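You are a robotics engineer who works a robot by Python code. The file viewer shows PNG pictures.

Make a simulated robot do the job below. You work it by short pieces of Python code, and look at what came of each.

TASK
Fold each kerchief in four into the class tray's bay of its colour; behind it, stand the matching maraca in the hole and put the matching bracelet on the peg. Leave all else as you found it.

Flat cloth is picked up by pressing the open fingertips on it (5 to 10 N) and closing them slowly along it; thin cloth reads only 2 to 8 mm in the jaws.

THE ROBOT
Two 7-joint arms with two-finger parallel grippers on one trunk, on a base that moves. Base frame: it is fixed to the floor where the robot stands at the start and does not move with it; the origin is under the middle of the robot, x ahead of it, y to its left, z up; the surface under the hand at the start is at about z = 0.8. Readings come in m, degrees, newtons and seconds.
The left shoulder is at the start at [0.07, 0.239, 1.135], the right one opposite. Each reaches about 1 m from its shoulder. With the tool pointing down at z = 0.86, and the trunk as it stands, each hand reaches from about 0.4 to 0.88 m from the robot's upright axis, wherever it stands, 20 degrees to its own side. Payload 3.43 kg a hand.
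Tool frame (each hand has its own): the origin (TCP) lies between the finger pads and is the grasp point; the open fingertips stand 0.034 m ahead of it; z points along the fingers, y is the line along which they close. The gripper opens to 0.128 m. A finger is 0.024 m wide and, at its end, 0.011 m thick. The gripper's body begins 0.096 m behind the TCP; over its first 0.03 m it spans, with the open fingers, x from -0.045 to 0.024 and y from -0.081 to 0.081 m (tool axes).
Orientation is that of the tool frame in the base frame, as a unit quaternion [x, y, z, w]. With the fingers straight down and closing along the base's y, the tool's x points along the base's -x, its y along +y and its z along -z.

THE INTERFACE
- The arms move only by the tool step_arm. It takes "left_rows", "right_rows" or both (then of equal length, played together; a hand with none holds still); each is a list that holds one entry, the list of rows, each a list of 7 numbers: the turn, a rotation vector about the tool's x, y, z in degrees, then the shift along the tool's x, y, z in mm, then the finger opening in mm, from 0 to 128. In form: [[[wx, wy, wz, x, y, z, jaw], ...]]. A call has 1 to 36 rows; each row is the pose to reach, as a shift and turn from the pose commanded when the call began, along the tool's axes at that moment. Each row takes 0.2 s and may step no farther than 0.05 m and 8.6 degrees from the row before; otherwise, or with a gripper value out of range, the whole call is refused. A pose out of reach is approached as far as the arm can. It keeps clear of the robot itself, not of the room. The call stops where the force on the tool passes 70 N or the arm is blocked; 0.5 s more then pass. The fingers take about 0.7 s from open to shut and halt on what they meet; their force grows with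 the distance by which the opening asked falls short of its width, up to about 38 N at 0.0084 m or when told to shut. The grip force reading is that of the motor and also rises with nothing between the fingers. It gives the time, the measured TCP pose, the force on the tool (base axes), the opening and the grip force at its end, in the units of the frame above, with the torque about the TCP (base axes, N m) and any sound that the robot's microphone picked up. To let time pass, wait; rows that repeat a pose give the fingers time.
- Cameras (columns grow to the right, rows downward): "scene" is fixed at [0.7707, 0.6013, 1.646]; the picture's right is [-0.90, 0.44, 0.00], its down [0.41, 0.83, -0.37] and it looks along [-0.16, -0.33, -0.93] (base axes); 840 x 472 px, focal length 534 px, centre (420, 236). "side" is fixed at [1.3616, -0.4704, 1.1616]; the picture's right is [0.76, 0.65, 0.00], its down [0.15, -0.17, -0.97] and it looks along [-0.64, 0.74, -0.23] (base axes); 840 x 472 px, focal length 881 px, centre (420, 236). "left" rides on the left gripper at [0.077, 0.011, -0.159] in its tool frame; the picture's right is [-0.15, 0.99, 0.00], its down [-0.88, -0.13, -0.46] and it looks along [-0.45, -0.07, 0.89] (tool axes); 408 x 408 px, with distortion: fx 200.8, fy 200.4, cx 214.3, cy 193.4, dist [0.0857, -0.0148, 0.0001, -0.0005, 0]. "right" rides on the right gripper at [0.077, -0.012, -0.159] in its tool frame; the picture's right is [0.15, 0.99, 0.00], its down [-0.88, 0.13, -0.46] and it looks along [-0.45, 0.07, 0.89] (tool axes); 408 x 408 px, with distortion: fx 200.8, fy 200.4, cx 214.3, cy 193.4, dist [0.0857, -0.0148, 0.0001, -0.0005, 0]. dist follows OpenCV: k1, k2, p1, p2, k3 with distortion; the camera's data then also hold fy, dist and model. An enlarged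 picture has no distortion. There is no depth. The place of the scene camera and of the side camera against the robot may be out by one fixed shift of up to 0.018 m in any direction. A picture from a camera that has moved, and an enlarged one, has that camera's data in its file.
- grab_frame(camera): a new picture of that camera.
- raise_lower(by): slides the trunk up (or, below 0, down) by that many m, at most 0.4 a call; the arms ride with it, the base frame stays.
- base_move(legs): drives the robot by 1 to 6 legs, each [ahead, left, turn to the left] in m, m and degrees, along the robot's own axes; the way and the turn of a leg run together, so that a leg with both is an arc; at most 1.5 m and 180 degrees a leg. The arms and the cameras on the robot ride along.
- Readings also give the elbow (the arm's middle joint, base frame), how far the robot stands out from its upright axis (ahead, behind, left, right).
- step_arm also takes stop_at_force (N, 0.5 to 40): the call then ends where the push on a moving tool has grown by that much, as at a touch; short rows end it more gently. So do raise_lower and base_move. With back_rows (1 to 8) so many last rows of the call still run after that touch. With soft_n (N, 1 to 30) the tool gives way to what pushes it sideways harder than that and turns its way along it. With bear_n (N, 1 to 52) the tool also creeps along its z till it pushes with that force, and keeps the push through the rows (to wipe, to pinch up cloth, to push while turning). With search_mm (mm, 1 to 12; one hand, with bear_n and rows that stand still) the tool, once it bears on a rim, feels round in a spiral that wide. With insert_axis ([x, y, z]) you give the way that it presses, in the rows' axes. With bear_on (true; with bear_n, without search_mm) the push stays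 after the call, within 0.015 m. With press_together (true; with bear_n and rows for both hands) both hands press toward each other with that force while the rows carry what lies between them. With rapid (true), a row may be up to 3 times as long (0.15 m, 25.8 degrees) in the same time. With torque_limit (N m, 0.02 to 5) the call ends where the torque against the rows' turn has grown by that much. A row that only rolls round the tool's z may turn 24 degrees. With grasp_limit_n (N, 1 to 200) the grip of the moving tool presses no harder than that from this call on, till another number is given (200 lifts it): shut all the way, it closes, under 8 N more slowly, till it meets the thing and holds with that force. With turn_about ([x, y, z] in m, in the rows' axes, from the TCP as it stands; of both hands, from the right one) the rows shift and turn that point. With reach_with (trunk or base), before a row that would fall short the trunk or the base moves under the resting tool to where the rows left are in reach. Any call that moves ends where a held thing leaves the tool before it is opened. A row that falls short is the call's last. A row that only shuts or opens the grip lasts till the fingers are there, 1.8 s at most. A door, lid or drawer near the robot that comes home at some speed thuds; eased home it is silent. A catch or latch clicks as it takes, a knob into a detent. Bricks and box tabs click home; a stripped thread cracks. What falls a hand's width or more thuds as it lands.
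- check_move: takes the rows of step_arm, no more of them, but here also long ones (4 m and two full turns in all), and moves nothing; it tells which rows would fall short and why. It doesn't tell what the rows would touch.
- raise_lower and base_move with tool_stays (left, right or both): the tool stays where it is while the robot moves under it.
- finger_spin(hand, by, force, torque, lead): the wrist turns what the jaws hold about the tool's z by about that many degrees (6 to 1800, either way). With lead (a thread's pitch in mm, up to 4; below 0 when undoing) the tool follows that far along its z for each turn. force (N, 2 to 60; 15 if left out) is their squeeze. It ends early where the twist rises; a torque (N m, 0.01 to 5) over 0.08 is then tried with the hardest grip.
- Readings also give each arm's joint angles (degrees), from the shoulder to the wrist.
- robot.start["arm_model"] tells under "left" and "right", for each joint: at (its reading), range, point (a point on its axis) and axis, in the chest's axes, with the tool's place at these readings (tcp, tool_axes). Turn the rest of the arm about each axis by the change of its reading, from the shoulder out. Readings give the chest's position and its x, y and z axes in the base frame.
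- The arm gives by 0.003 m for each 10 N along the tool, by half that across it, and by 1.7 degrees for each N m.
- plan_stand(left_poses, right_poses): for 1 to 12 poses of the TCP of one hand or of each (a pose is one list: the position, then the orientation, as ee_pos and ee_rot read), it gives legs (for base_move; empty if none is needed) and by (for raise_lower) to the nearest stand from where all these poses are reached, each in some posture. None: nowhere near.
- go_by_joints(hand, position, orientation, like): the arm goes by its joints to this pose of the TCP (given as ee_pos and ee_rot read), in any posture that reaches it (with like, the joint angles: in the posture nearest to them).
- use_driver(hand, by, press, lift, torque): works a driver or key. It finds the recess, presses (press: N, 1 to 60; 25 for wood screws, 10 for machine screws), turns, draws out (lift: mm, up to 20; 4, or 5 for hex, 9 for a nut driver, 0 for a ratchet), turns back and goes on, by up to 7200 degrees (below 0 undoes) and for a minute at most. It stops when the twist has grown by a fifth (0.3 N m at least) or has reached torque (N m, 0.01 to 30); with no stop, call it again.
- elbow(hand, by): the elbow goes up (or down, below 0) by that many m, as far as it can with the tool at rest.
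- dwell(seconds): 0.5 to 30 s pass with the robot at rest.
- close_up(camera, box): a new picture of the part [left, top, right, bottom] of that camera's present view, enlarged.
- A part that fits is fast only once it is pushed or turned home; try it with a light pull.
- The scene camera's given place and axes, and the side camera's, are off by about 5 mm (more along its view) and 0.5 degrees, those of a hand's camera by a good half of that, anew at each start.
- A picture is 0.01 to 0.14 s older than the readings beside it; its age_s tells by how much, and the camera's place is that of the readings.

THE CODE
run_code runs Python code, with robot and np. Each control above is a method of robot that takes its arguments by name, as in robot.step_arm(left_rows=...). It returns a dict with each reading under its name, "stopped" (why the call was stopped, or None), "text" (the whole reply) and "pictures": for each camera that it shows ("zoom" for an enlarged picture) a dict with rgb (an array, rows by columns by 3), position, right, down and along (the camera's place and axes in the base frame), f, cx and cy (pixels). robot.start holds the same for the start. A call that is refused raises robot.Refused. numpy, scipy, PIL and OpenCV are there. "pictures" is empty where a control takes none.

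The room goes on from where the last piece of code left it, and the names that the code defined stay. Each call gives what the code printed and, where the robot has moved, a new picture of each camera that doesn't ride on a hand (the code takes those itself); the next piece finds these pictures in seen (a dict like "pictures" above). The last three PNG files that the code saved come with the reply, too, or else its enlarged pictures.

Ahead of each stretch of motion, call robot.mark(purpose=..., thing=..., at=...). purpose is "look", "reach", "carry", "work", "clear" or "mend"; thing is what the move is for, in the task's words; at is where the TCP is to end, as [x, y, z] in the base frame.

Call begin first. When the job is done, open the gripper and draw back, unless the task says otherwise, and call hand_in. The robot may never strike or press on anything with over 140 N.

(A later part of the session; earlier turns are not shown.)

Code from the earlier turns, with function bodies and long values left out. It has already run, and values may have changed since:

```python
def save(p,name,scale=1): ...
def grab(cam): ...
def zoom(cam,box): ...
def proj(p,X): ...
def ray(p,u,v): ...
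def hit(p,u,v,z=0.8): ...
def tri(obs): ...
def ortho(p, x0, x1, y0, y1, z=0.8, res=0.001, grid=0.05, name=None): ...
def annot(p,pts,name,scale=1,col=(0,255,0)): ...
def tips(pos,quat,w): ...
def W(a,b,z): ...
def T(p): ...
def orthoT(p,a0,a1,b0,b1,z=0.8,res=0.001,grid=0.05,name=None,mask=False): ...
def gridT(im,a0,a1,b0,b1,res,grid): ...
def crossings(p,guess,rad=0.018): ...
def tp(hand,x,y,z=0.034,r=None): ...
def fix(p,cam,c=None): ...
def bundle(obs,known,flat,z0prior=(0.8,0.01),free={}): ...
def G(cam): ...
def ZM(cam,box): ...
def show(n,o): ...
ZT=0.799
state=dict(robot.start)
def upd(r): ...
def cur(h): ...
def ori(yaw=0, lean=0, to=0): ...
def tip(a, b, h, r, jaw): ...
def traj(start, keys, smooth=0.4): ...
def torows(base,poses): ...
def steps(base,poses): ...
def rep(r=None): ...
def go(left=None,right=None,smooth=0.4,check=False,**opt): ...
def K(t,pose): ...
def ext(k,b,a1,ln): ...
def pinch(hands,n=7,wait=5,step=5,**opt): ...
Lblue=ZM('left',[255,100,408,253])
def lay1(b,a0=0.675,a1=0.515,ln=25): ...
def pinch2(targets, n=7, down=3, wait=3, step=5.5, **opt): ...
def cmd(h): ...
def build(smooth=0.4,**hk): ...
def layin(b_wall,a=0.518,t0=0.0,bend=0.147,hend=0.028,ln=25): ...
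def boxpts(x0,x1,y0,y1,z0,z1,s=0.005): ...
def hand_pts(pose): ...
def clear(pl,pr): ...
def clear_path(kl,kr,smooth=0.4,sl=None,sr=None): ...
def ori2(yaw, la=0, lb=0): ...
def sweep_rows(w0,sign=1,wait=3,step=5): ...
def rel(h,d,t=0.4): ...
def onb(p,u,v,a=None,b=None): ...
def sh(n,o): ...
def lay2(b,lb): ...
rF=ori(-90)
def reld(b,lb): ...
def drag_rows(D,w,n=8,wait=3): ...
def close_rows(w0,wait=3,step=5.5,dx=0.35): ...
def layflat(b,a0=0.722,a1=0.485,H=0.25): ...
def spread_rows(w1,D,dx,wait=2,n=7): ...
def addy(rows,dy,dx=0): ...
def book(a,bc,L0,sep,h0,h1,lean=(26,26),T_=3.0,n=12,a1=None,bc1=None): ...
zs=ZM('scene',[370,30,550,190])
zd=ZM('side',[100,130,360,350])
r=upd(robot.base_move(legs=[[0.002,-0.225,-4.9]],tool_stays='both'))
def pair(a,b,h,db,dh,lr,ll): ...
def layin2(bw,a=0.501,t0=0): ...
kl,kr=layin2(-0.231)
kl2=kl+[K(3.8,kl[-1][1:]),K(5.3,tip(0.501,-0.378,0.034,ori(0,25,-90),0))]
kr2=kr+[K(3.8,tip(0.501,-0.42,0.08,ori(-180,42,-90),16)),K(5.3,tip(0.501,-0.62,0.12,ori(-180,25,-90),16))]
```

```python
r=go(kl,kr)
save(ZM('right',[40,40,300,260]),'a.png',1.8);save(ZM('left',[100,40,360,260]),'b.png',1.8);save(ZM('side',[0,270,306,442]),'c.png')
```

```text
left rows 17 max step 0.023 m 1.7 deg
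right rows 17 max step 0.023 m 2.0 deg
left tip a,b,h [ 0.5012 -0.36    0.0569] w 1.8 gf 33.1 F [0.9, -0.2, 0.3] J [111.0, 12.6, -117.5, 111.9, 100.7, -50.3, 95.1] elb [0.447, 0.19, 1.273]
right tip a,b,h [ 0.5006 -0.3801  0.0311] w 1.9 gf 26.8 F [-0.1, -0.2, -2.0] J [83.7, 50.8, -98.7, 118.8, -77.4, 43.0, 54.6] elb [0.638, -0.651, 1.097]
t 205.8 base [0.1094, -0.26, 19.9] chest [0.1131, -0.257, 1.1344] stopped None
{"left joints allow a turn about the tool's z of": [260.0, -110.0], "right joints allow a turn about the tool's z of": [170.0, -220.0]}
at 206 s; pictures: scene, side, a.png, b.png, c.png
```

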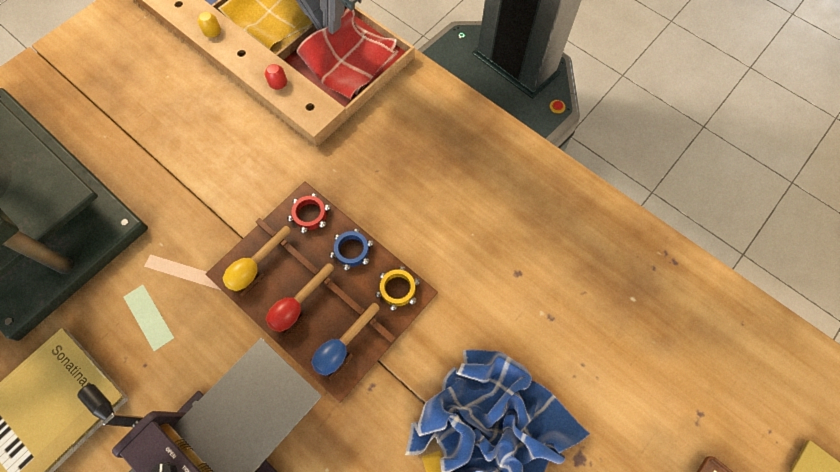

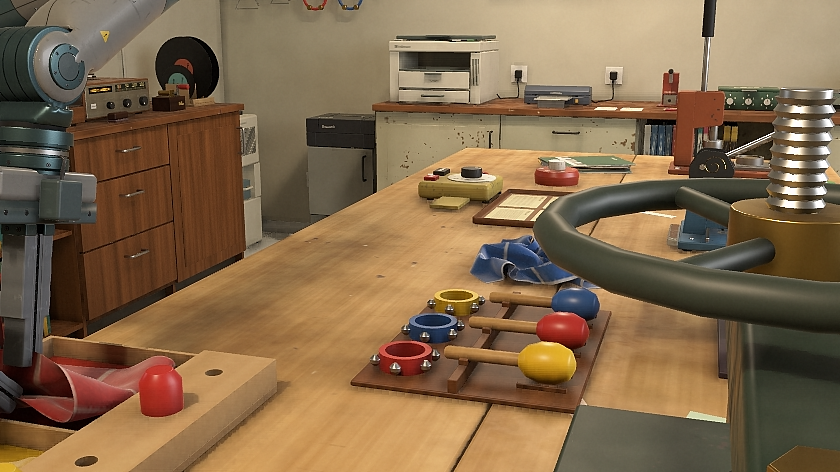

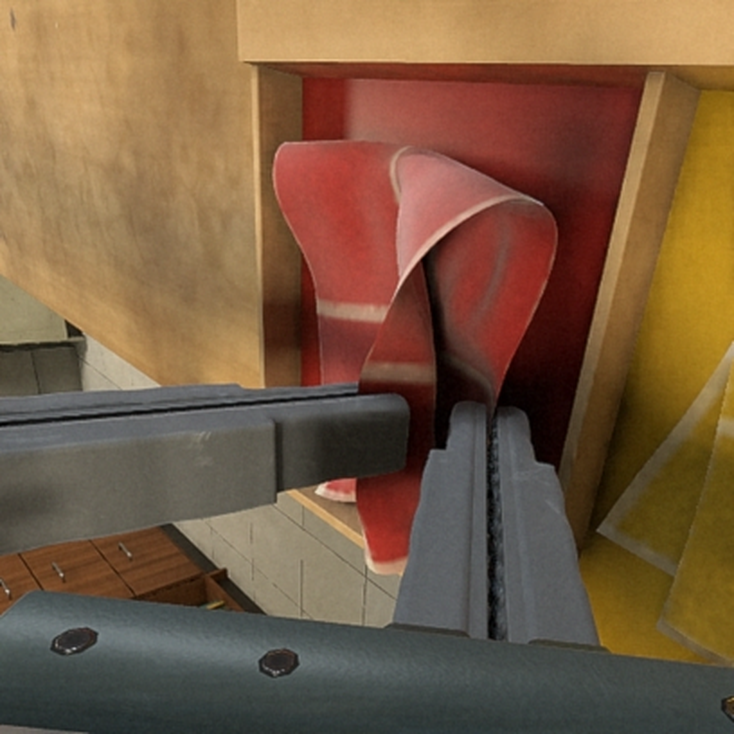

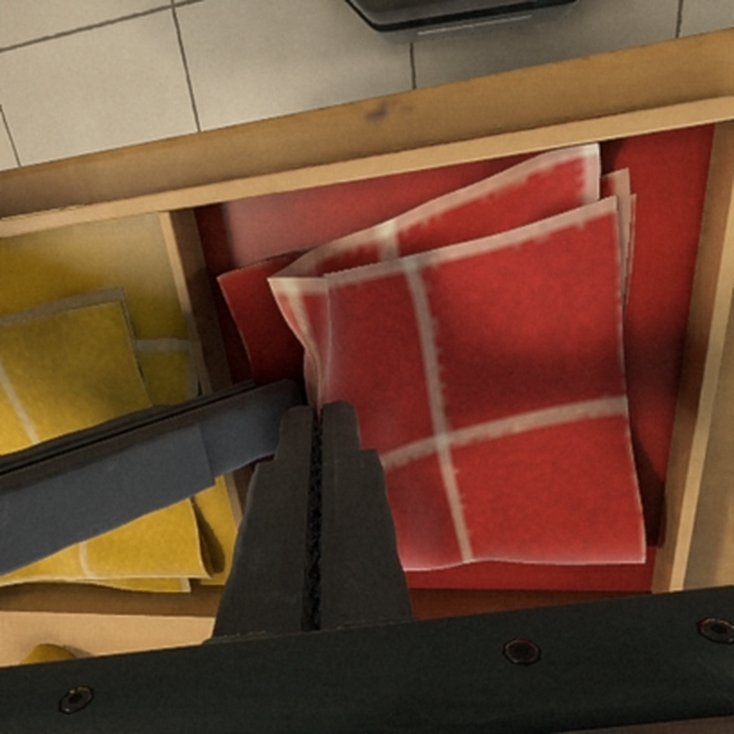

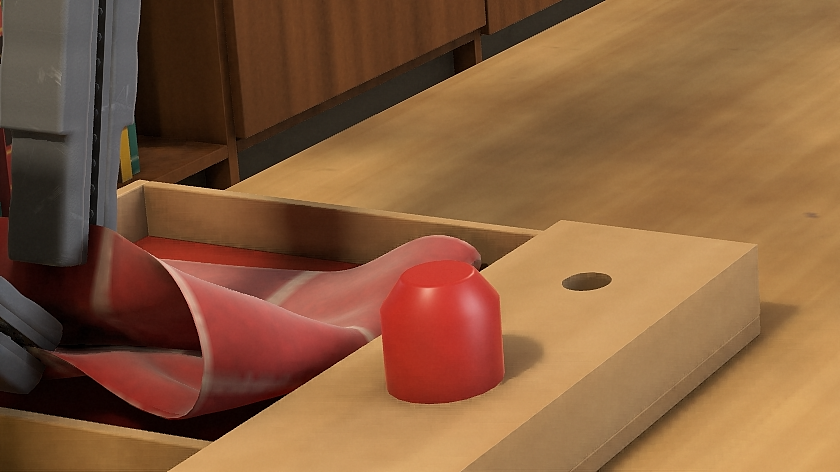

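```python
def finish2(bw,a=0.501):
    b=bw-0.148;r42=ori(-180,42,-90)
    kr=[K(0.3,tip(a,b-0.001,0.032,r42,15)),K(0.9,tip(a,b-0.038,0.072,r42,15)),K(2.3,tip(a+0.01,b-0.23,0.125,ori(-180,25,-90),30))]
    kl=[K(0.8,tip(a,b+0.019,0.057,ori(0,12,90),0)),K(2.3,tip(a,b,0.034,ori(0,25,-90),0))]
    return kl,kr
kl,kr=finish2(-0.231)
clear_path(kl,kr)
r=go(kl,kr)
save(ZM('right',[20,40,300,280]),'a.png',1.8);save(ZM('left',[100,40,360,260]),'b.png',1.8);save(ZM('scene',[260,0,430,120]),'c.png')
```

```text
min clearance fingers 0.007 (row 3) bodies 0.029 (row 1)
left rows 14 max step 0.006 m 4.9 deg
right rows 14 max step 0.028 m 2.4 deg
left tip a,b,h [ 0.5009 -0.3789  0.0338] w 1.9 gf 33.6 F [-0.1, 2.1, 0.9] J [106.0, -13.0, -118.2, 84.8, 111.4, -86.0, 91.4] elb [0.51, 0.011, 1.232]
right tip a,b,h [ 0.5121 -0.6089  0.1236] w 29.1 gf 0.0 F [-0.2, 0.4, -1.4] J [98.5, 67.2, -95.3, 110.6, -66.4, 75.2, 37.8] elb [0.569, -0.751, 1.16]
t 209.1 base [0.1094, -0.26, 19.9] chest [0.1135, -0.2583, 1.1339] stopped None
{"left joints allow a turn about the tool's z of": [260.0, -90.0], "right joints allow a turn about the tool's z of": [140.0, -210.0]}
at 209 s; pictures: scene, side, a.png, b.png, c.png
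```

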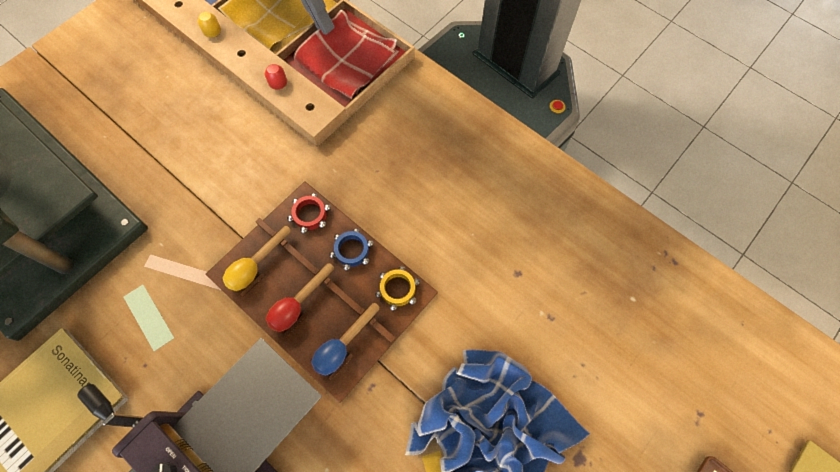

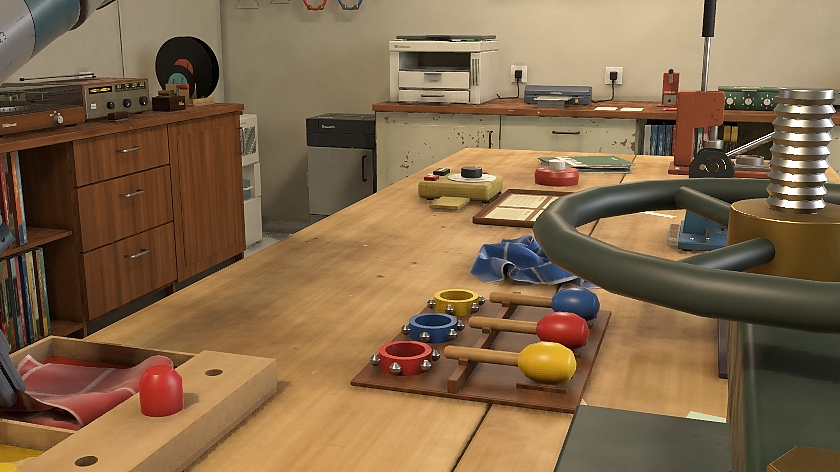

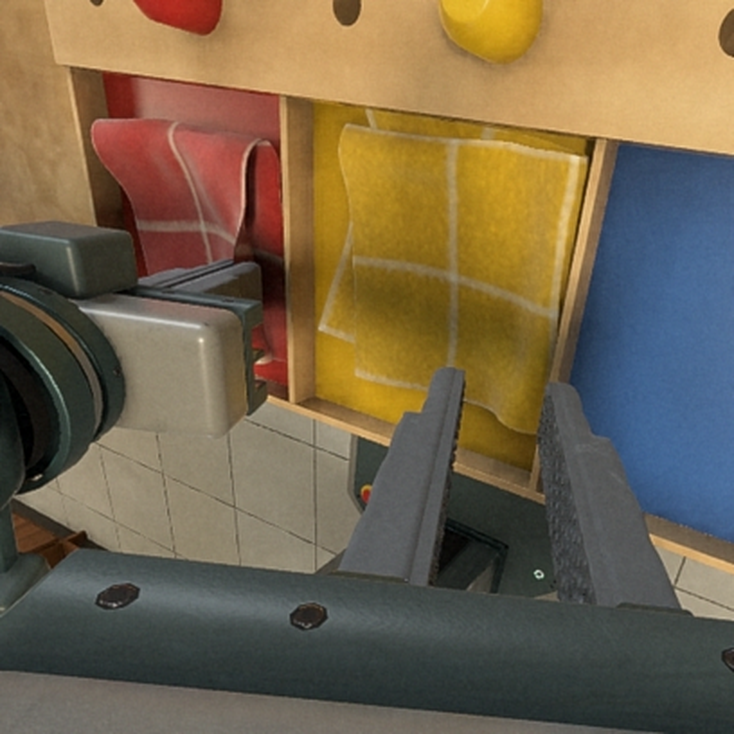

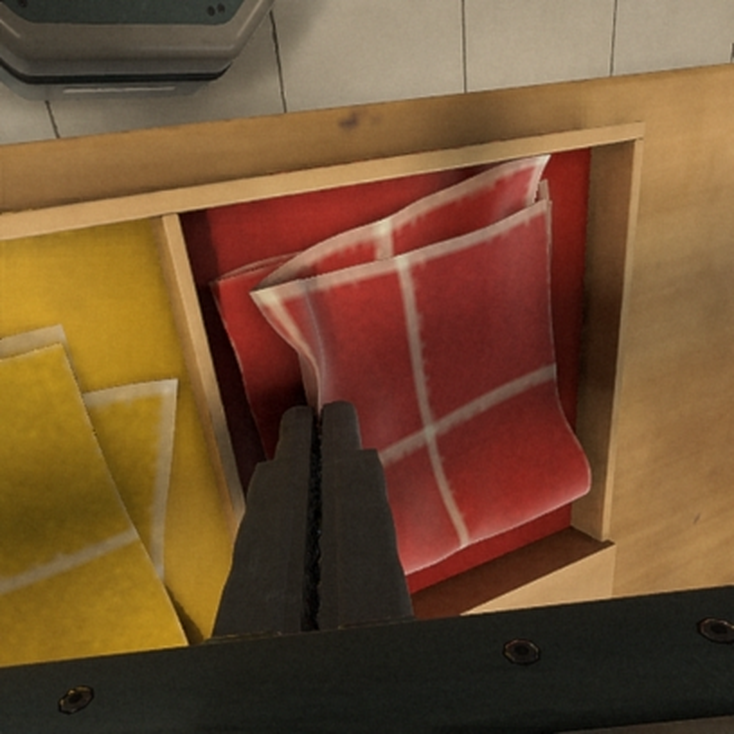

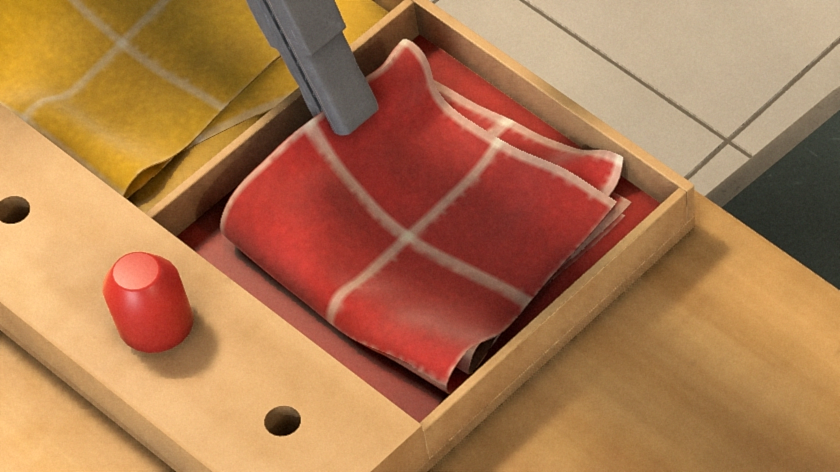

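```python
r25L=ori(0,25,-90)
kl=[K(0.3,tip(0.501,-0.380,0.033,r25L,16)),K(0.9,tip(0.501,-0.400,0.07,ori(0,22,-90),18)),K(1.3,tip(0.505,-0.385,0.10,ori(0,10,-90),25)),K(2.3,tip(0.53,-0.22,0.14,ori(-15),40))]
robot.mark(purpose='clear',thing='red kerchief',at=kl[-1][1].round(3).tolist())
clear_path(kl,None)
r=go(kl)
zl=ZM('left',[20,40,260,240]);zr=ZM('right',[20,40,300,280]);zs=ZM('scene',[260,0,430,120]);zd=ZM('side',[0,310,240,445])
save(zl,'a.png',1.8);save(zd,'b.png');save(zs,'c.png')
```

```text
min clearance fingers 0.122 (row 4) bodies 0.051 (row 3)
left rows 14 max step 0.035 m 5.3 deg
left tip a,b,h [ 0.53   -0.2202  0.1402] w 38.2 gf 0.0 F [-0.4, -0.2, 0.2] J [113.4, 27.2, -107.9, 112.9, 106.7, -76.1, 68.6] elb [0.38, 0.275, 1.283]
right tip a,b,h [ 0.5118 -0.6093  0.1235] w 29.1 gf 0.0 F [-0.2, 0.2, -1.5] J [98.4, 67.3, -95.3, 110.5, -66.4, 75.1, 37.5] elb [0.568, -0.752, 1.16]
t 212.4 base [0.1094, -0.26, 19.9] chest [0.1128, -0.2572, 1.1345] stopped None
{"left joints allow a turn about the tool's z of": [240.0, -130.0]}
at 212 s; pictures: scene, side, a.png, b.png, c.png
```

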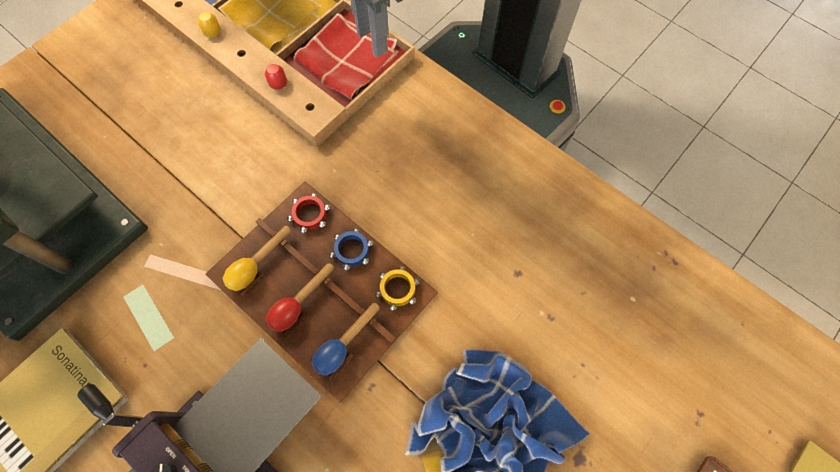

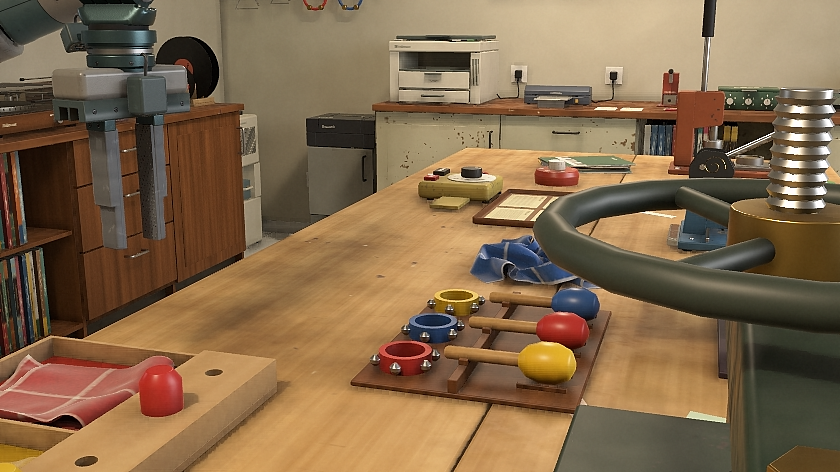

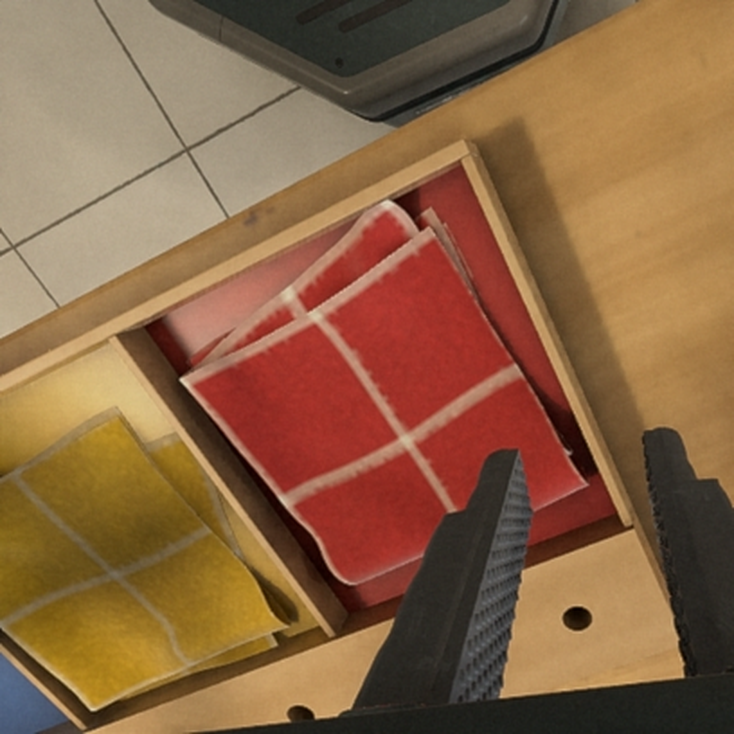

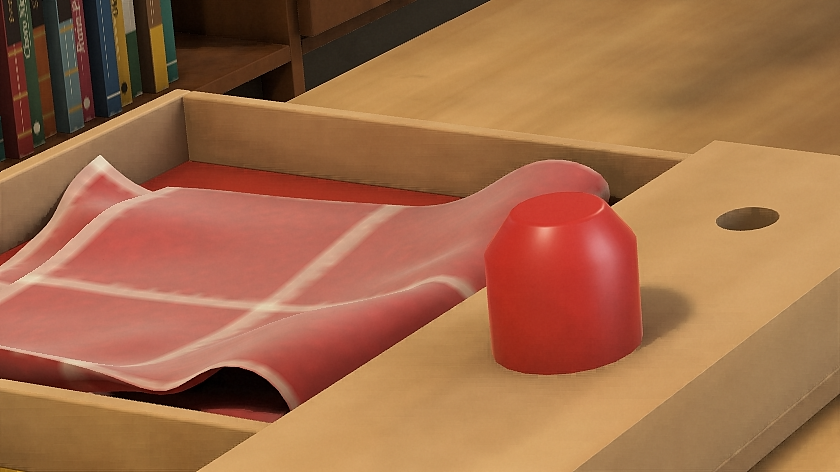

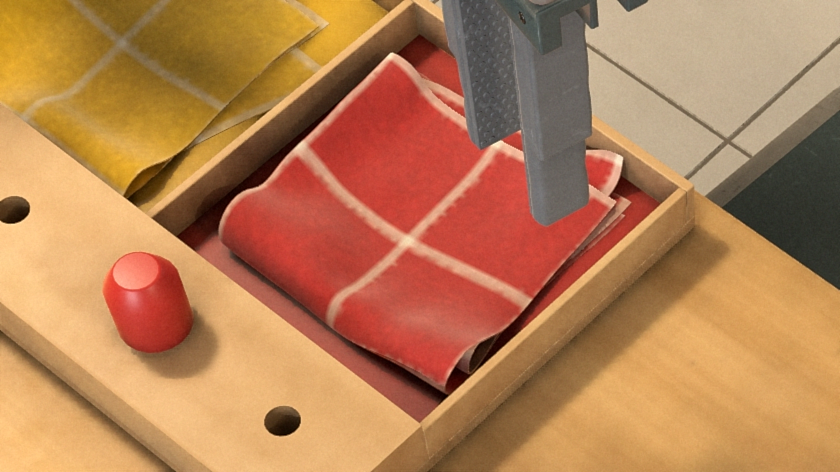

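```python
s=G('scene');d=G('side')
save(s,'scene.png',1.6);save(d,'side.png',1.6)
orthoT(s,0.38,1.1,0.0,0.65,name='o.png',grid=0.05)
rep()
```

```text
(p, a0, a1, b0, b1, z=0.8, res=0.001, grid=0.05, name=None, mask=False)
left tip a,b,h [ 0.53   -0.2202  0.1402] w 38.2 gf 0.0 F [-0.4, -0.2, 0.2] J [113.4, 27.2, -107.9, 112.9, 106.7, -76.1, 68.6] elb [0.38, 0.275, 1.283]
right tip a,b,h [ 0.5118 -0.6093  0.1235] w 29.1 gf 0.0 F [-0.2, 0.2, -1.5] J [98.4, 67.3, -95.3, 110.5, -66.4, 75.1, 37.5] elb [0.568, -0.752, 1.16]
t 212.4 base [0.1094, -0.26, 19.9] chest [0.1128, -0.2572, 1.1345] stopped None
at 212 s; pictures: scene.png, side.png, o.png
```

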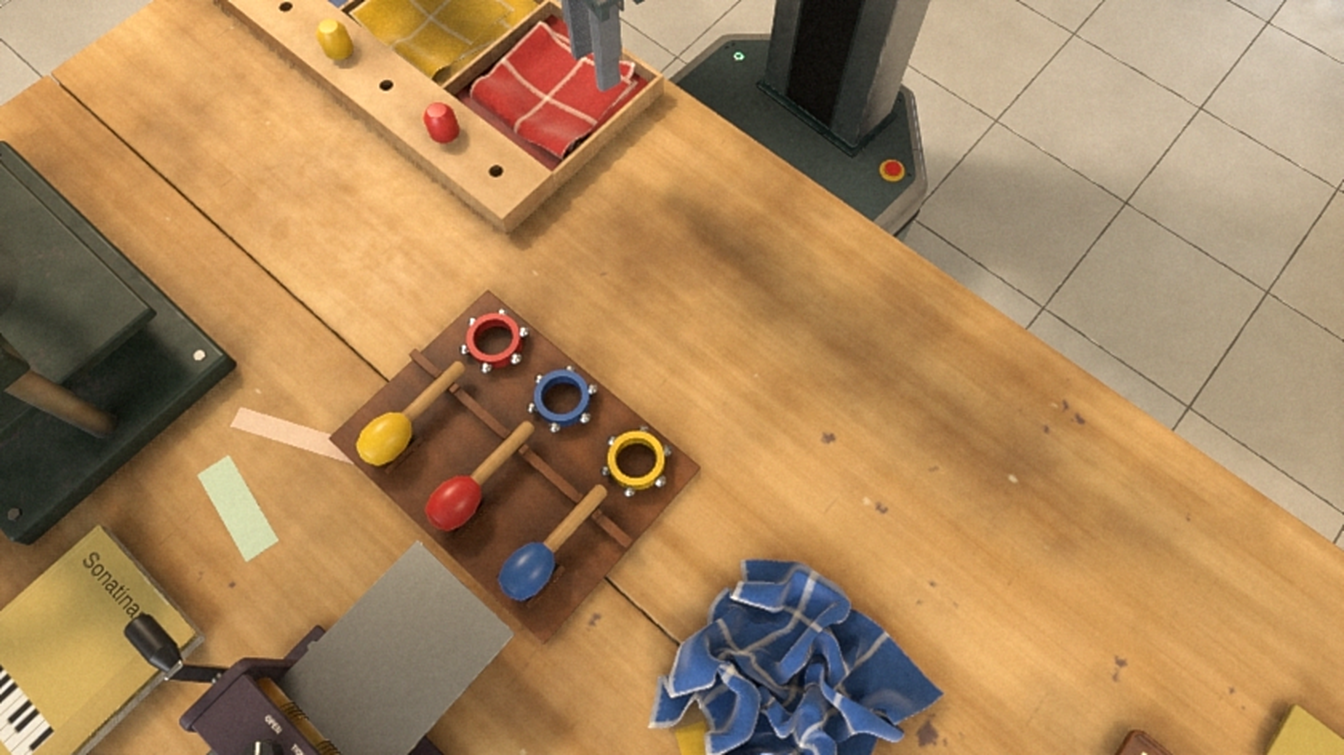

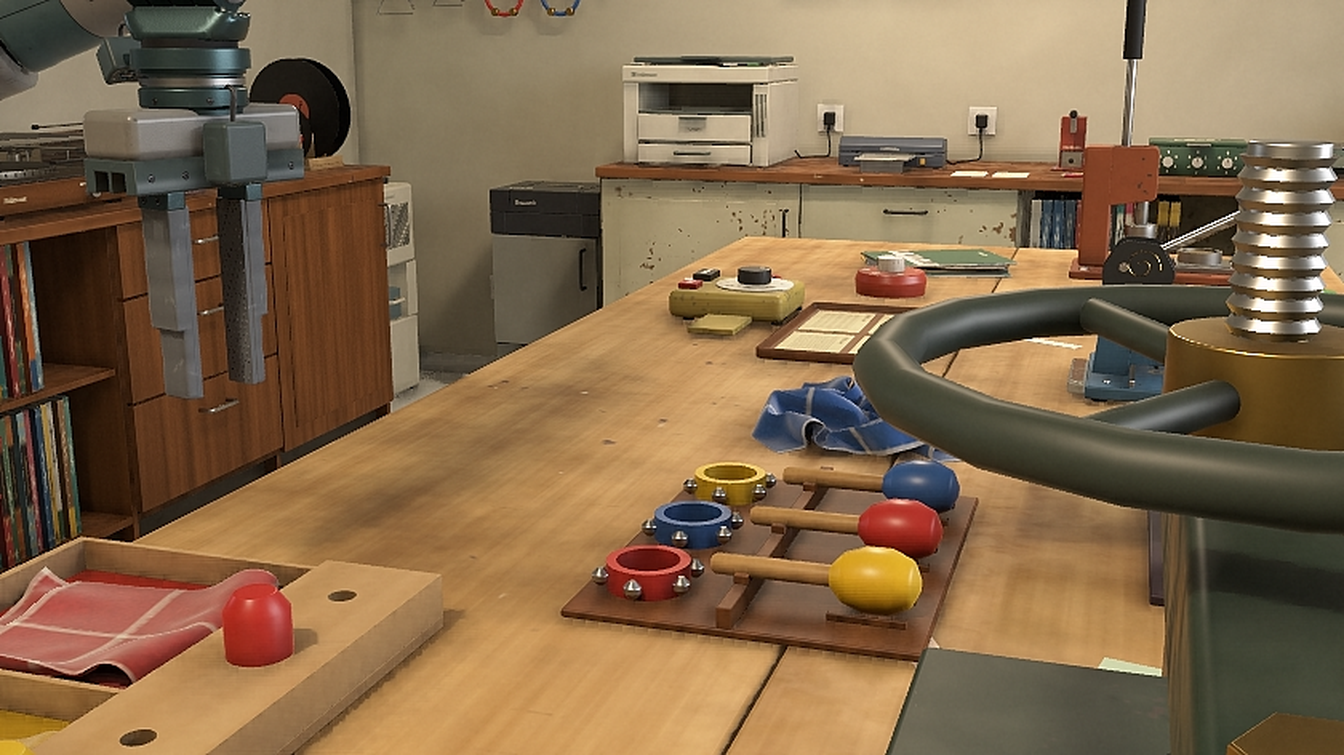

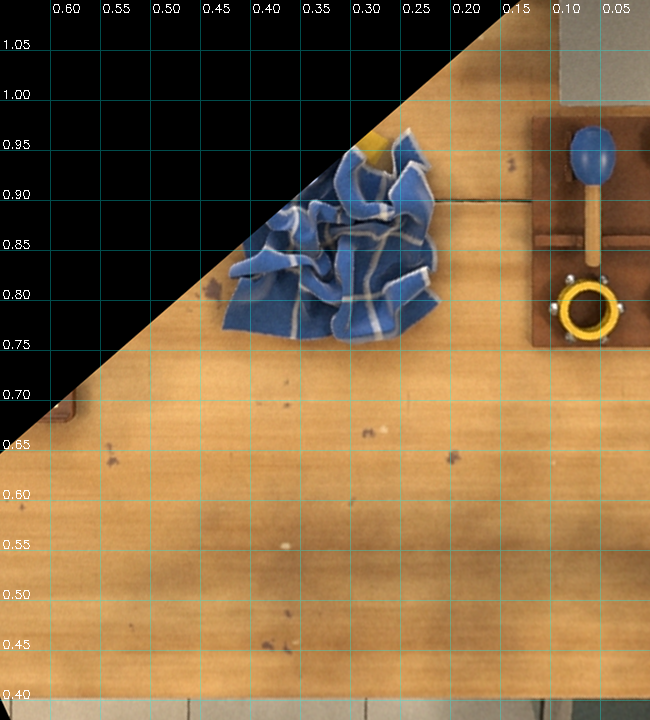

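```python
zs=ZM('scene',[400,330,620,472]);zd=ZM('side',[450,220,610,310])
print(zs['rgb'].shape,zd['rgb'].shape)
save(zs,'zs.png',1.5);save(zd,'zd.png',1.5)
print(type(Lblue))
Lb=fix(Lblue,'left') if 'cam' not in Lblue else Lblue
print(Lb['rgb'].shape,T(Lb['position']))
save(Lb,'lb.png',1.5)
```

```text
(472, 840, 3) (472, 840, 3)
<class 'dict'>
(408, 408, 3) [0.68753787 0.48676324 1.13761268]
at 212 s; pictures: zs.png, zd.png, lb.png
```

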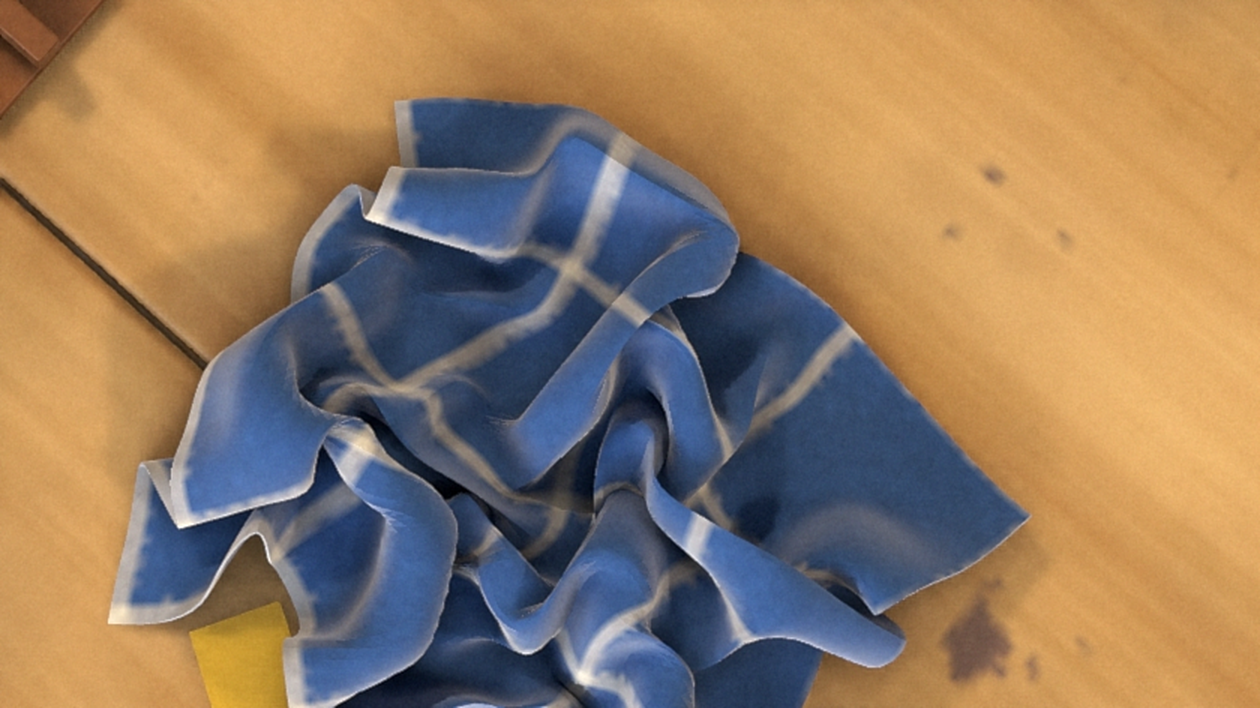

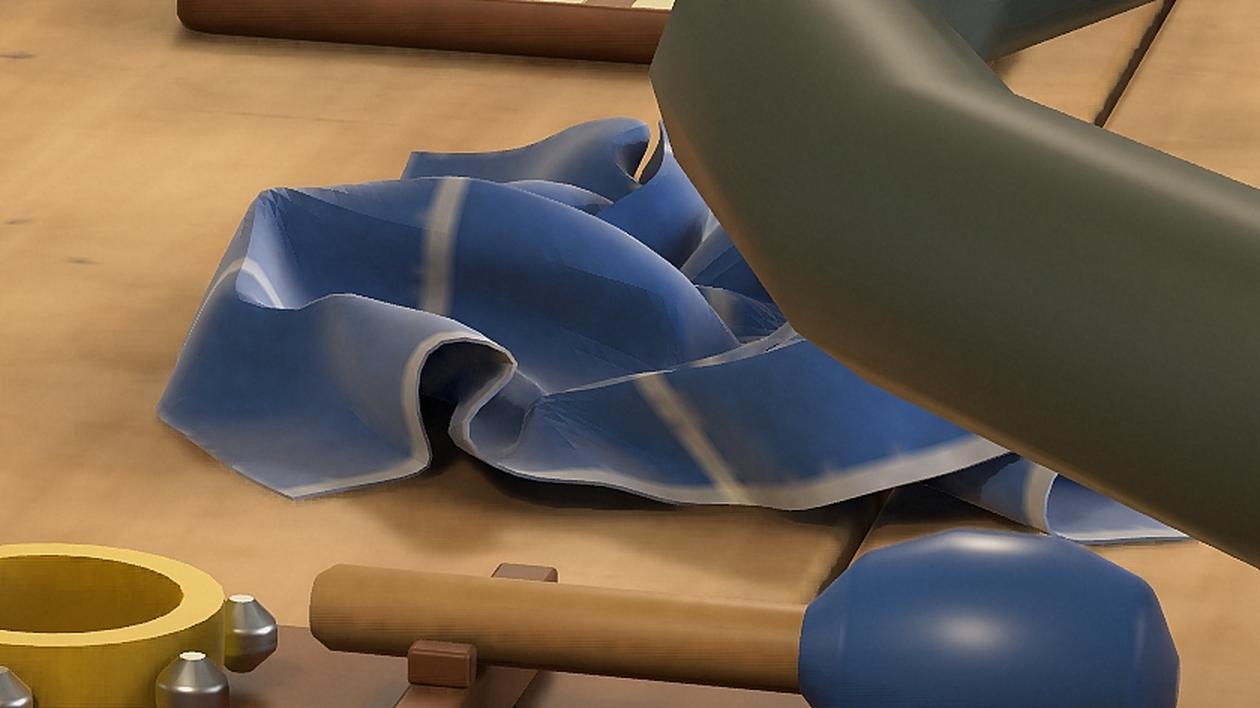

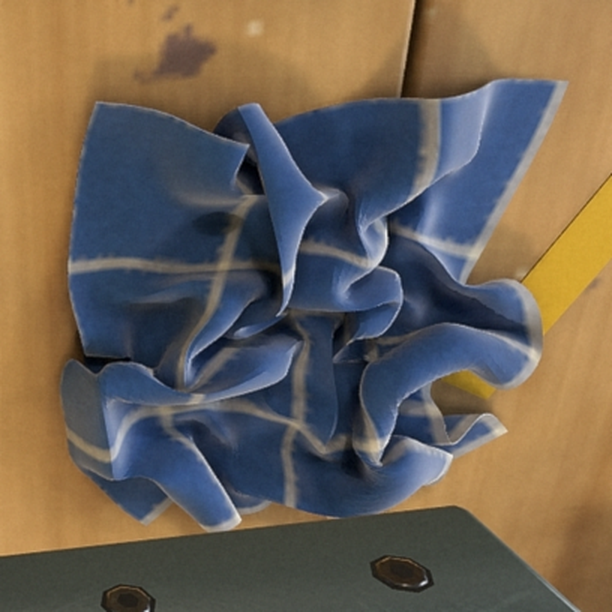

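```python
k=1/1.5
def P(p,u,v): return (p,u*k,v*k)
sh('NR corner',[P(zs,395,102),P(zd,293,497),P(Lb,143,524)])
sh('NR corner2',[P(zs,395,102),P(zd,293,497)])
sh('ridge edge far',[P(zs,366,217),P(zd,515,362)])
sh('ridge edge top',[P(zs,390,168),P(zd,440,337)])
sh('NL corner',[P(zs,1029,517),P(zd,412,153),P(Lb,97,102)])
sh('peak',[P(zs,577,138),P(zd,280,305)])
sh('near edge kink',[P(zs,565,105),P(zd,158,413)])
sh('left edge',[P(zs,876,613),P(Lb,248,146)])
sh('near edge line',[P(zs,846,322),P(Lb,70,266)])
print(onb(zd,428*k,467*k,b=0.222))
im1=orthoT(zs,0.72,0.98,0.18,0.48,z=ZT+0.005,res=0.0004,grid=0.02,name='o1.png')
im2=orthoT(Lb,0.72,0.98,0.18,0.48,z=ZT+0.005,res=0.0004,grid=0.02,name='o2.png')
```

```text
NR corner [ 7.984e-01  2.086e-01 -2.000e-04] [0.0011, 0.0016, 0.0023]
NR corner2 [0.7997 0.2081 0.0011] [0.0001, 0.0001]
ridge edge far [0.8363 0.2246 0.0252] [0.0002, 0.0002]
ridge edge top [0.8221 0.2212 0.0297] [0.0012, 0.0012]
NL corner [0.7722 0.4255 0.0124] [0.0007, 0.0004, 0.001]
peak [0.7801 0.2588 0.0235] [0.0045, 0.0045]
near edge kink [0.7647 0.2488 0.0025] [0.0008, 0.0008]
left edge [0.825  0.4041 0.0248] [0.001, 0.001]
near edge line [0.7613 0.3548 0.001 ] [0.0009, 0.0009]
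[0.8215 0.222  0.0048]
at 212 s; pictures: o1.png, o2.png
```

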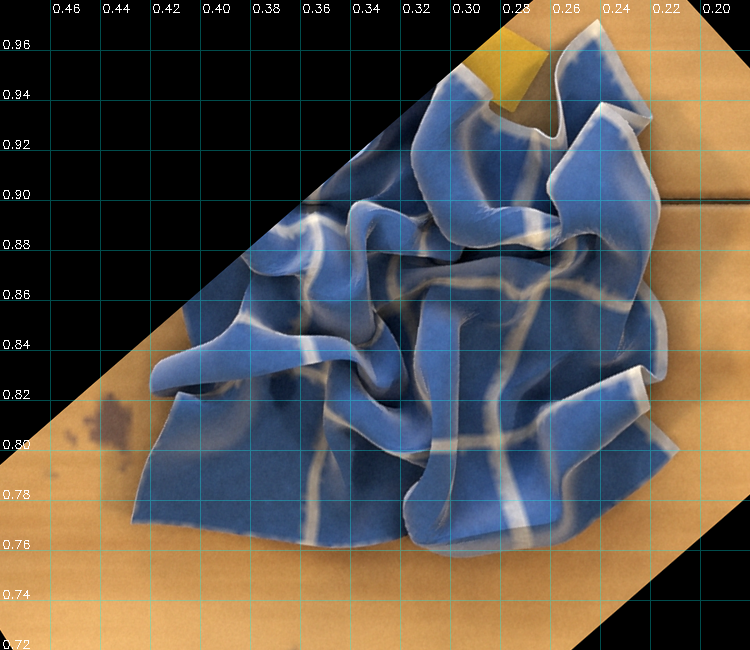

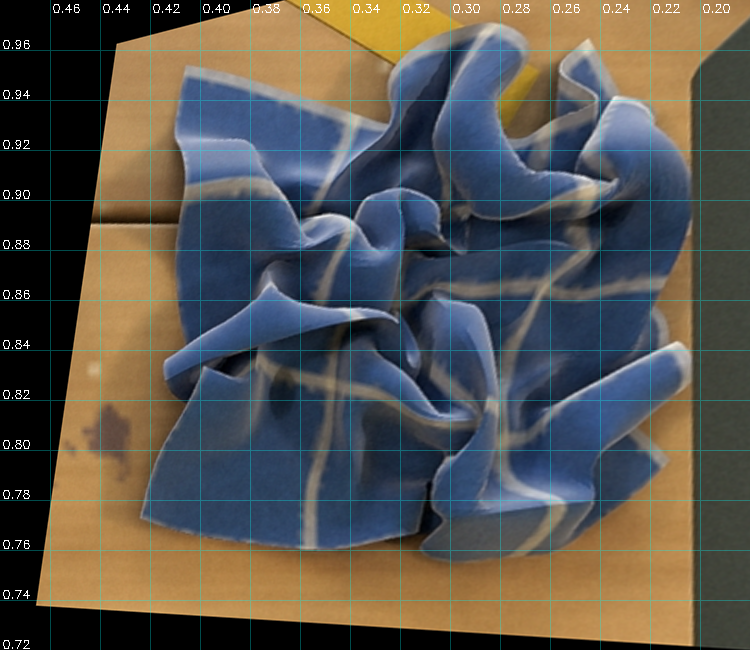

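```python
pL=tip(0.795,0.396,0.008,ori(-99),36)
for ln in (0,8,12,16):
    pR=tip(0.819,0.2355,0.013,ori(-51,ln,-51),38)
    print(ln,clear(pL,pR))
for h in('left','right'):
    print(h,[ (j['range']) for j in robot.start['arm_model'][h]['joints']] if 'joints' in robot.start['arm_model'][h] else robot.start['arm_model'][h])
def pp(p): return [float(x) for x in list(p[0])+list(p[1].as_quat())]
pR=tip(0.819,0.2355,0.013,ori(-51,10,-51),38)
Ls=[pL,tip(0.72,0.38,0.28,rF,0),tip(0.485,0.38,0.006,rF,0),tip(0.6,0.345,0.006,rF,0),tip(0.52,0.27,0.19,ori(0,26,90),0)]
Rs=[pR,tip(0.72,0.13,0.24,rF,0),tip(0.53,0.13,0.006,rF,0),tip(0.6,0.165,0.006,rF,0),tip(0.52,0.236,0.19,ori(-180,26,-90),0)]
r=robot.plan_stand(left_poses=[pp(p) for p in Ls],right_poses=[pp(p) for p in Rs]);print(r['text'])
```

```text
0 (np.float64(0.111), np.float64(0.015))
8 (np.float64(0.115), np.float64(0.031))
12 (np.float64(0.117), np.float64(0.044))
16 (np.float64(0.117), np.float64(0.057))
left {'at': [134.34, 86.2, -123.38, 114.31, 96.69, -98.84, 27.67], 'range': [[-66.0, 170.0], [-23.0, 147.0], [-147.0, 147.0], [2.0, 144.0], [-164.0, 164.0], [-115.0, 115.0], [-172.0, 172.0]], 'point': [[0.0658, 0.1606, 0.001], [0.0658, 0.2368, 0.0012], [0.0719, 0.365, 0.0075], [0.118, 0.6623, 0.0284], [0.2267, 0.6416, 0.0491], [0.4266, 0.5359, 0.0846], [0.4269, 0.5363, 0.0296]], 'axis': [[0.0, -1.0, -0.0024], [-0.7016, -0.0017, 0.7126], [-0.0473, -0.9977, -0.0489], [0.1946, 0.0388, -0.9801], [-0.8734, 0.4616, -0.1551], [-0.466, -0.8847, -0.0087], [-0.0054, -0.007, 1.0]], 'slides': [False, False, False, False, False, False, False], 'tcp': [0.4279, 0.5375, -0.1513], 'tool_axes': [[-1.0, 0.0019, -0.0054], [0.0019, 1.0, 0.007], [0.0054, 0.007, -1.0]]}
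right {'at': [95.98, 2.08, -79.64, 68.88, -88.28, 101.88, -112.41], 'range': [[-66.0, 170.0], [-23.0, 147.0], [-147.0, 147.0], [2.0, 144.0], [-164.0, 164.0], [-115.0, 115.0], [-172.0, 172.0]], 'point': [[0.0658, -0.166, 0.0002], [0.0658, -0.2421, 0.0], [0.1935, -0.2468, 0.0139], [0.492, -0.2257, 0.0522], [0.5622, -0.1411, 0.076], [0.6476, 0.0657, 0.1244], [0.6479, 0.0659, 0.0694]], 'axis': [[0.0, -1.0, -0.0024], [0.1078, 0.0023, -0.9942], [0.9935, -0.0365, 0.1076], [-0.1125, -0.182, 0.9768], [0.3729, 0.9035, 0.2113], [-0.924, 0.3825, -0.0045], [0.0063, 0.0035, -1.0]], 'slides': [False, False, False, False, False, False, False], 'tcp': [0.649, 0.0666, -0.1116], 'tool_axes': [[-1.0, 0.0013, -0.0063], [0.0013, 1.0, 0.0035], [0.0063, 0.0035, -1.0]]}
legs: [[0.075, 0.525, 0.0]]
by: 0.0
at 212 s; pictures: scene, side
```

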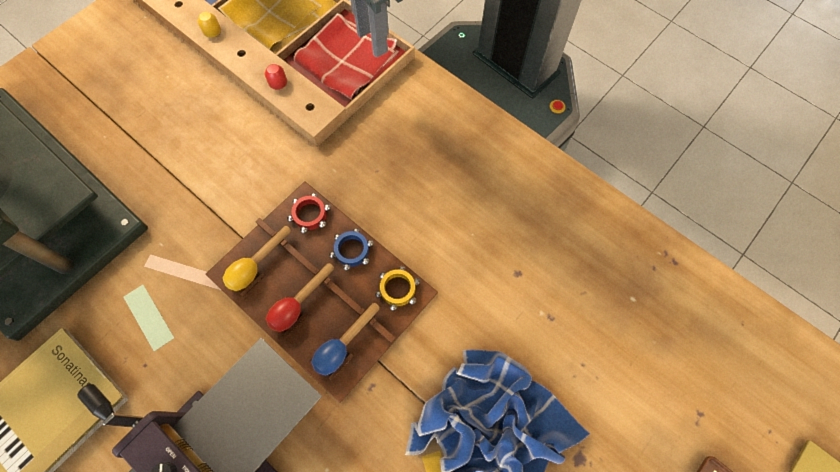

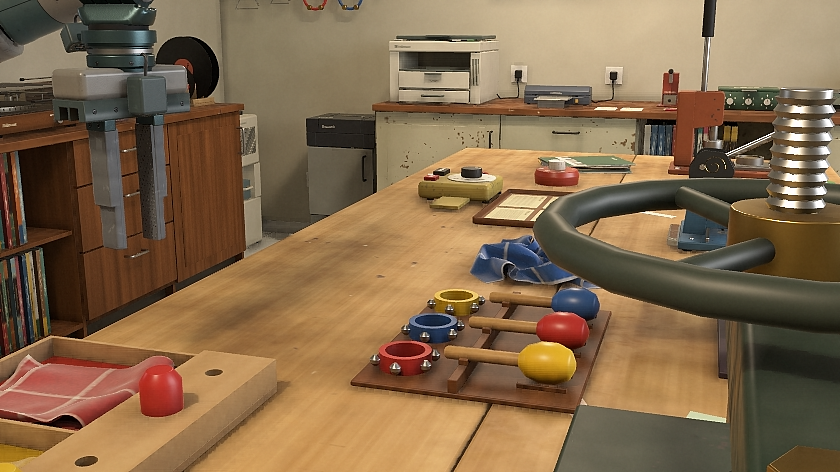

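```python
def baseT():
    x,y,hd=state['robot x, y, heading'];t=T([x,y,0]);return t[0],t[1],hd
def leg_to(a,b):
    x,y,hd=state['robot x, y, heading'];d=W(a,b,0)[:2]-np.array([x,y]);c,s=np.cos(np.radians(hd)),np.sin(np.radians(hd))
    return [round(float(d[0]*c+d[1]*s),4),round(float(-d[0]*s+d[1]*c),4),0]
lg=leg_to(0.05,0.275);print(lg)
robot.mark(purpose='reach',thing='blue kerchief',at=[float(x) for x in W(0.58,0.337,ZT+0.174)])
r=upd(robot.base_move(legs=[lg]));rep(r);print(baseT())
```

```text
[0.0207, 0.559, 0]
left tip a,b,h [0.5818 0.3455 0.1401] w 38.2 gf 0.0 F [-0.6, 0.1, 1.0] J [113.4, 27.2, -108.0, 112.9, 106.7, -76.2, 68.6] elb [0.207, 0.815, 1.283]
right tip a,b,h [ 0.563  -0.0435  0.1242] w 29.1 gf 0.2 F [0.1, -0.2, -1.1] J [98.5, 67.3, -95.3, 110.5, -66.4, 75.2, 37.6] elb [0.394, -0.212, 1.161]
t 216.1 base [-0.0634, 0.2843, 20.0] chest [-0.0609, 0.2841, 1.1345] stopped None
{}
(np.float64(0.05272485212061581), np.float64(0.28647188338274876), 20.0)
at 216 s; pictures: scene, side
```

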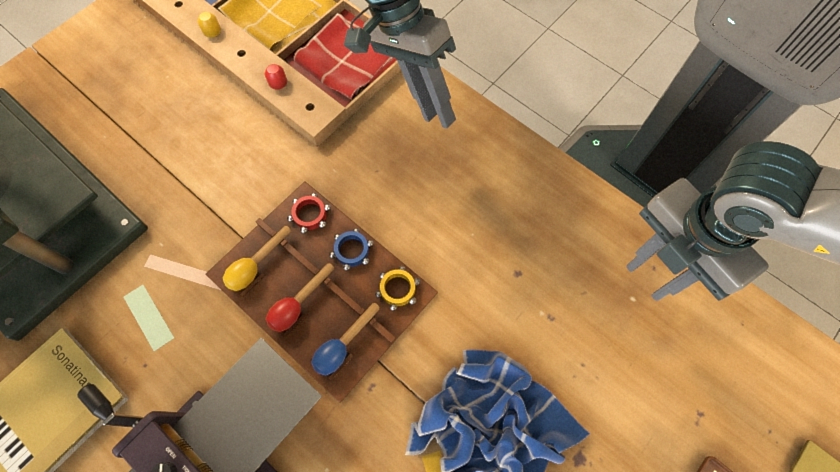

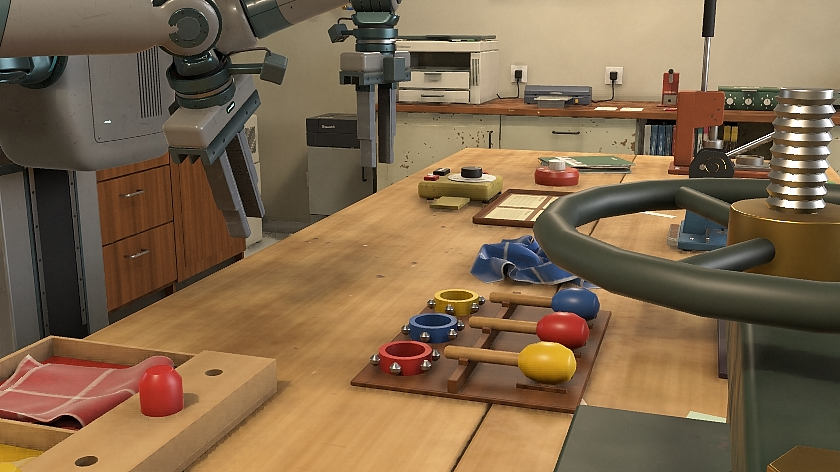

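```python
rR=ori(-51,14,-95);rL=ori(-99)
pR=tip(0.819,0.2355,0.013,rR,38);pL=tip(0.795,0.396,0.008,rL,36)
print(clear(pL,pR))
def back(p,d): return (p[0]-p[1].apply([0,0,d]),p[1],p[2])
kl=[K(2.4,tip(0.78,0.398,0.085,rL,36)),K(3.2,back(pL,0.045))]
kr=[K(3.2,back(pR,0.045))]
clear_path(kl,kr)
go(left=kl,right=kr,check=True)
```

```text
(np.float64(0.117), np.float64(0.064))
min clearance fingers 0.128 (row 18) bodies 0.075 (row 18)
left rows 18 max step 0.018 m 7.0 deg
right rows 18 max step 0.024 m 8.1 deg
every row is in reach
at 216 s; pictures: scene, side
```

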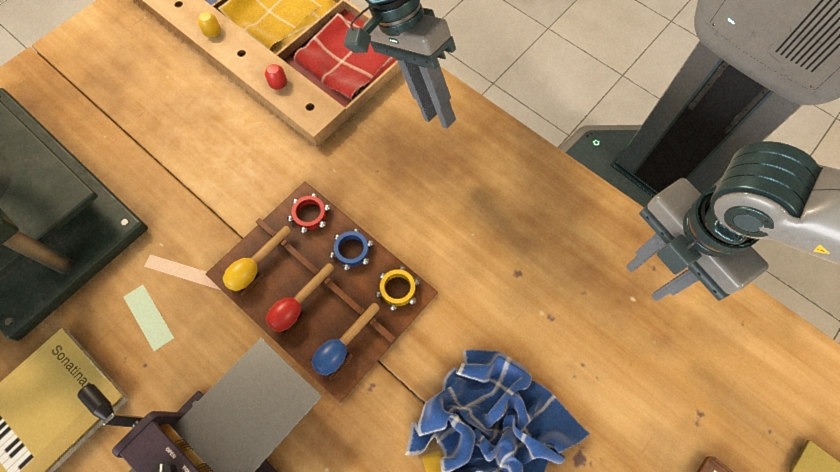

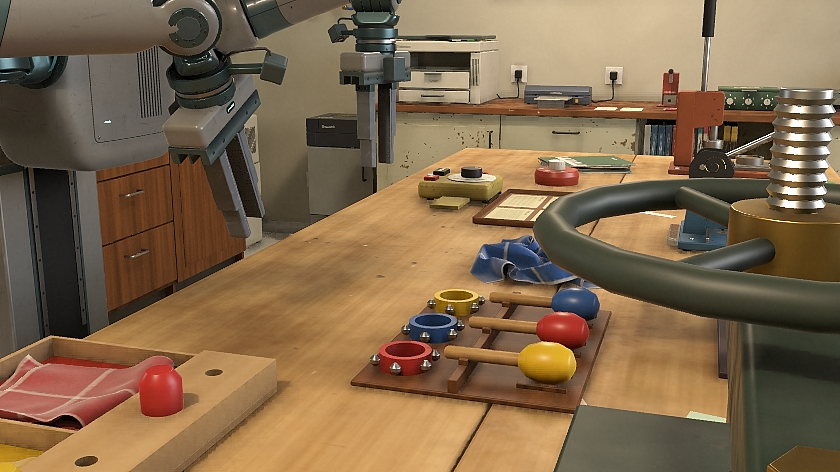

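```python
robot.mark(purpose='reach',thing='blue kerchief',at=[float(x) for x in pR[0]])
go(left=kl,right=kr)
def fingers(p):
    w=p[2]/2000;pts=[]
    for s in(1,-1):
        for x in(-.012,.012):
            for y in(w,w+.011): pts.append(p[0]+p[1].apply([x,s*y,0.034]))
    return np.array(pts)
Lz=ZM('left',[110,110,310,310]);Rz=ZM('right',[110,110,310,310])
annot(Lz,fingers(pL),'l.png',2);annot(Rz,fingers(pR),'r.png',2)
zd=ZM('side',[420,200,600,301]);annot(zd,np.vstack([fingers(pR),fingers(pL)]),'zd.png',1.5)
```

```text
left rows 18 max step 0.018 m 7.0 deg
right rows 18 max step 0.024 m 8.1 deg
left tip a,b,h [0.7946 0.3961 0.053 ] w 35.4 gf 0.1 F [-0.7, 0.0, 0.7] J [96.7, 21.7, -104.7, 69.9, 99.8, -80.6, -49.3] elb [0.259, 0.793, 1.175]
right tip a,b,h [0.8181 0.2242 0.0573] w 38.2 gf 0.2 F [-0.4, -0.4, -0.9] J [89.1, 11.9, -90.2, 55.7, -80.8, 78.9, -89.4] elb [0.502, 0.174, 1.128]
t 221.0 base [-0.0634, 0.2844, 20.0] chest [-0.0597, 0.2859, 1.1347] stopped None
{"left joints allow a turn about the tool's z of": [120.0, -230.0], "right joints allow a turn about the tool's z of": [270.0, -80.0]}
at 221 s; pictures: scene, side, l.png, r.png, zd.png
```

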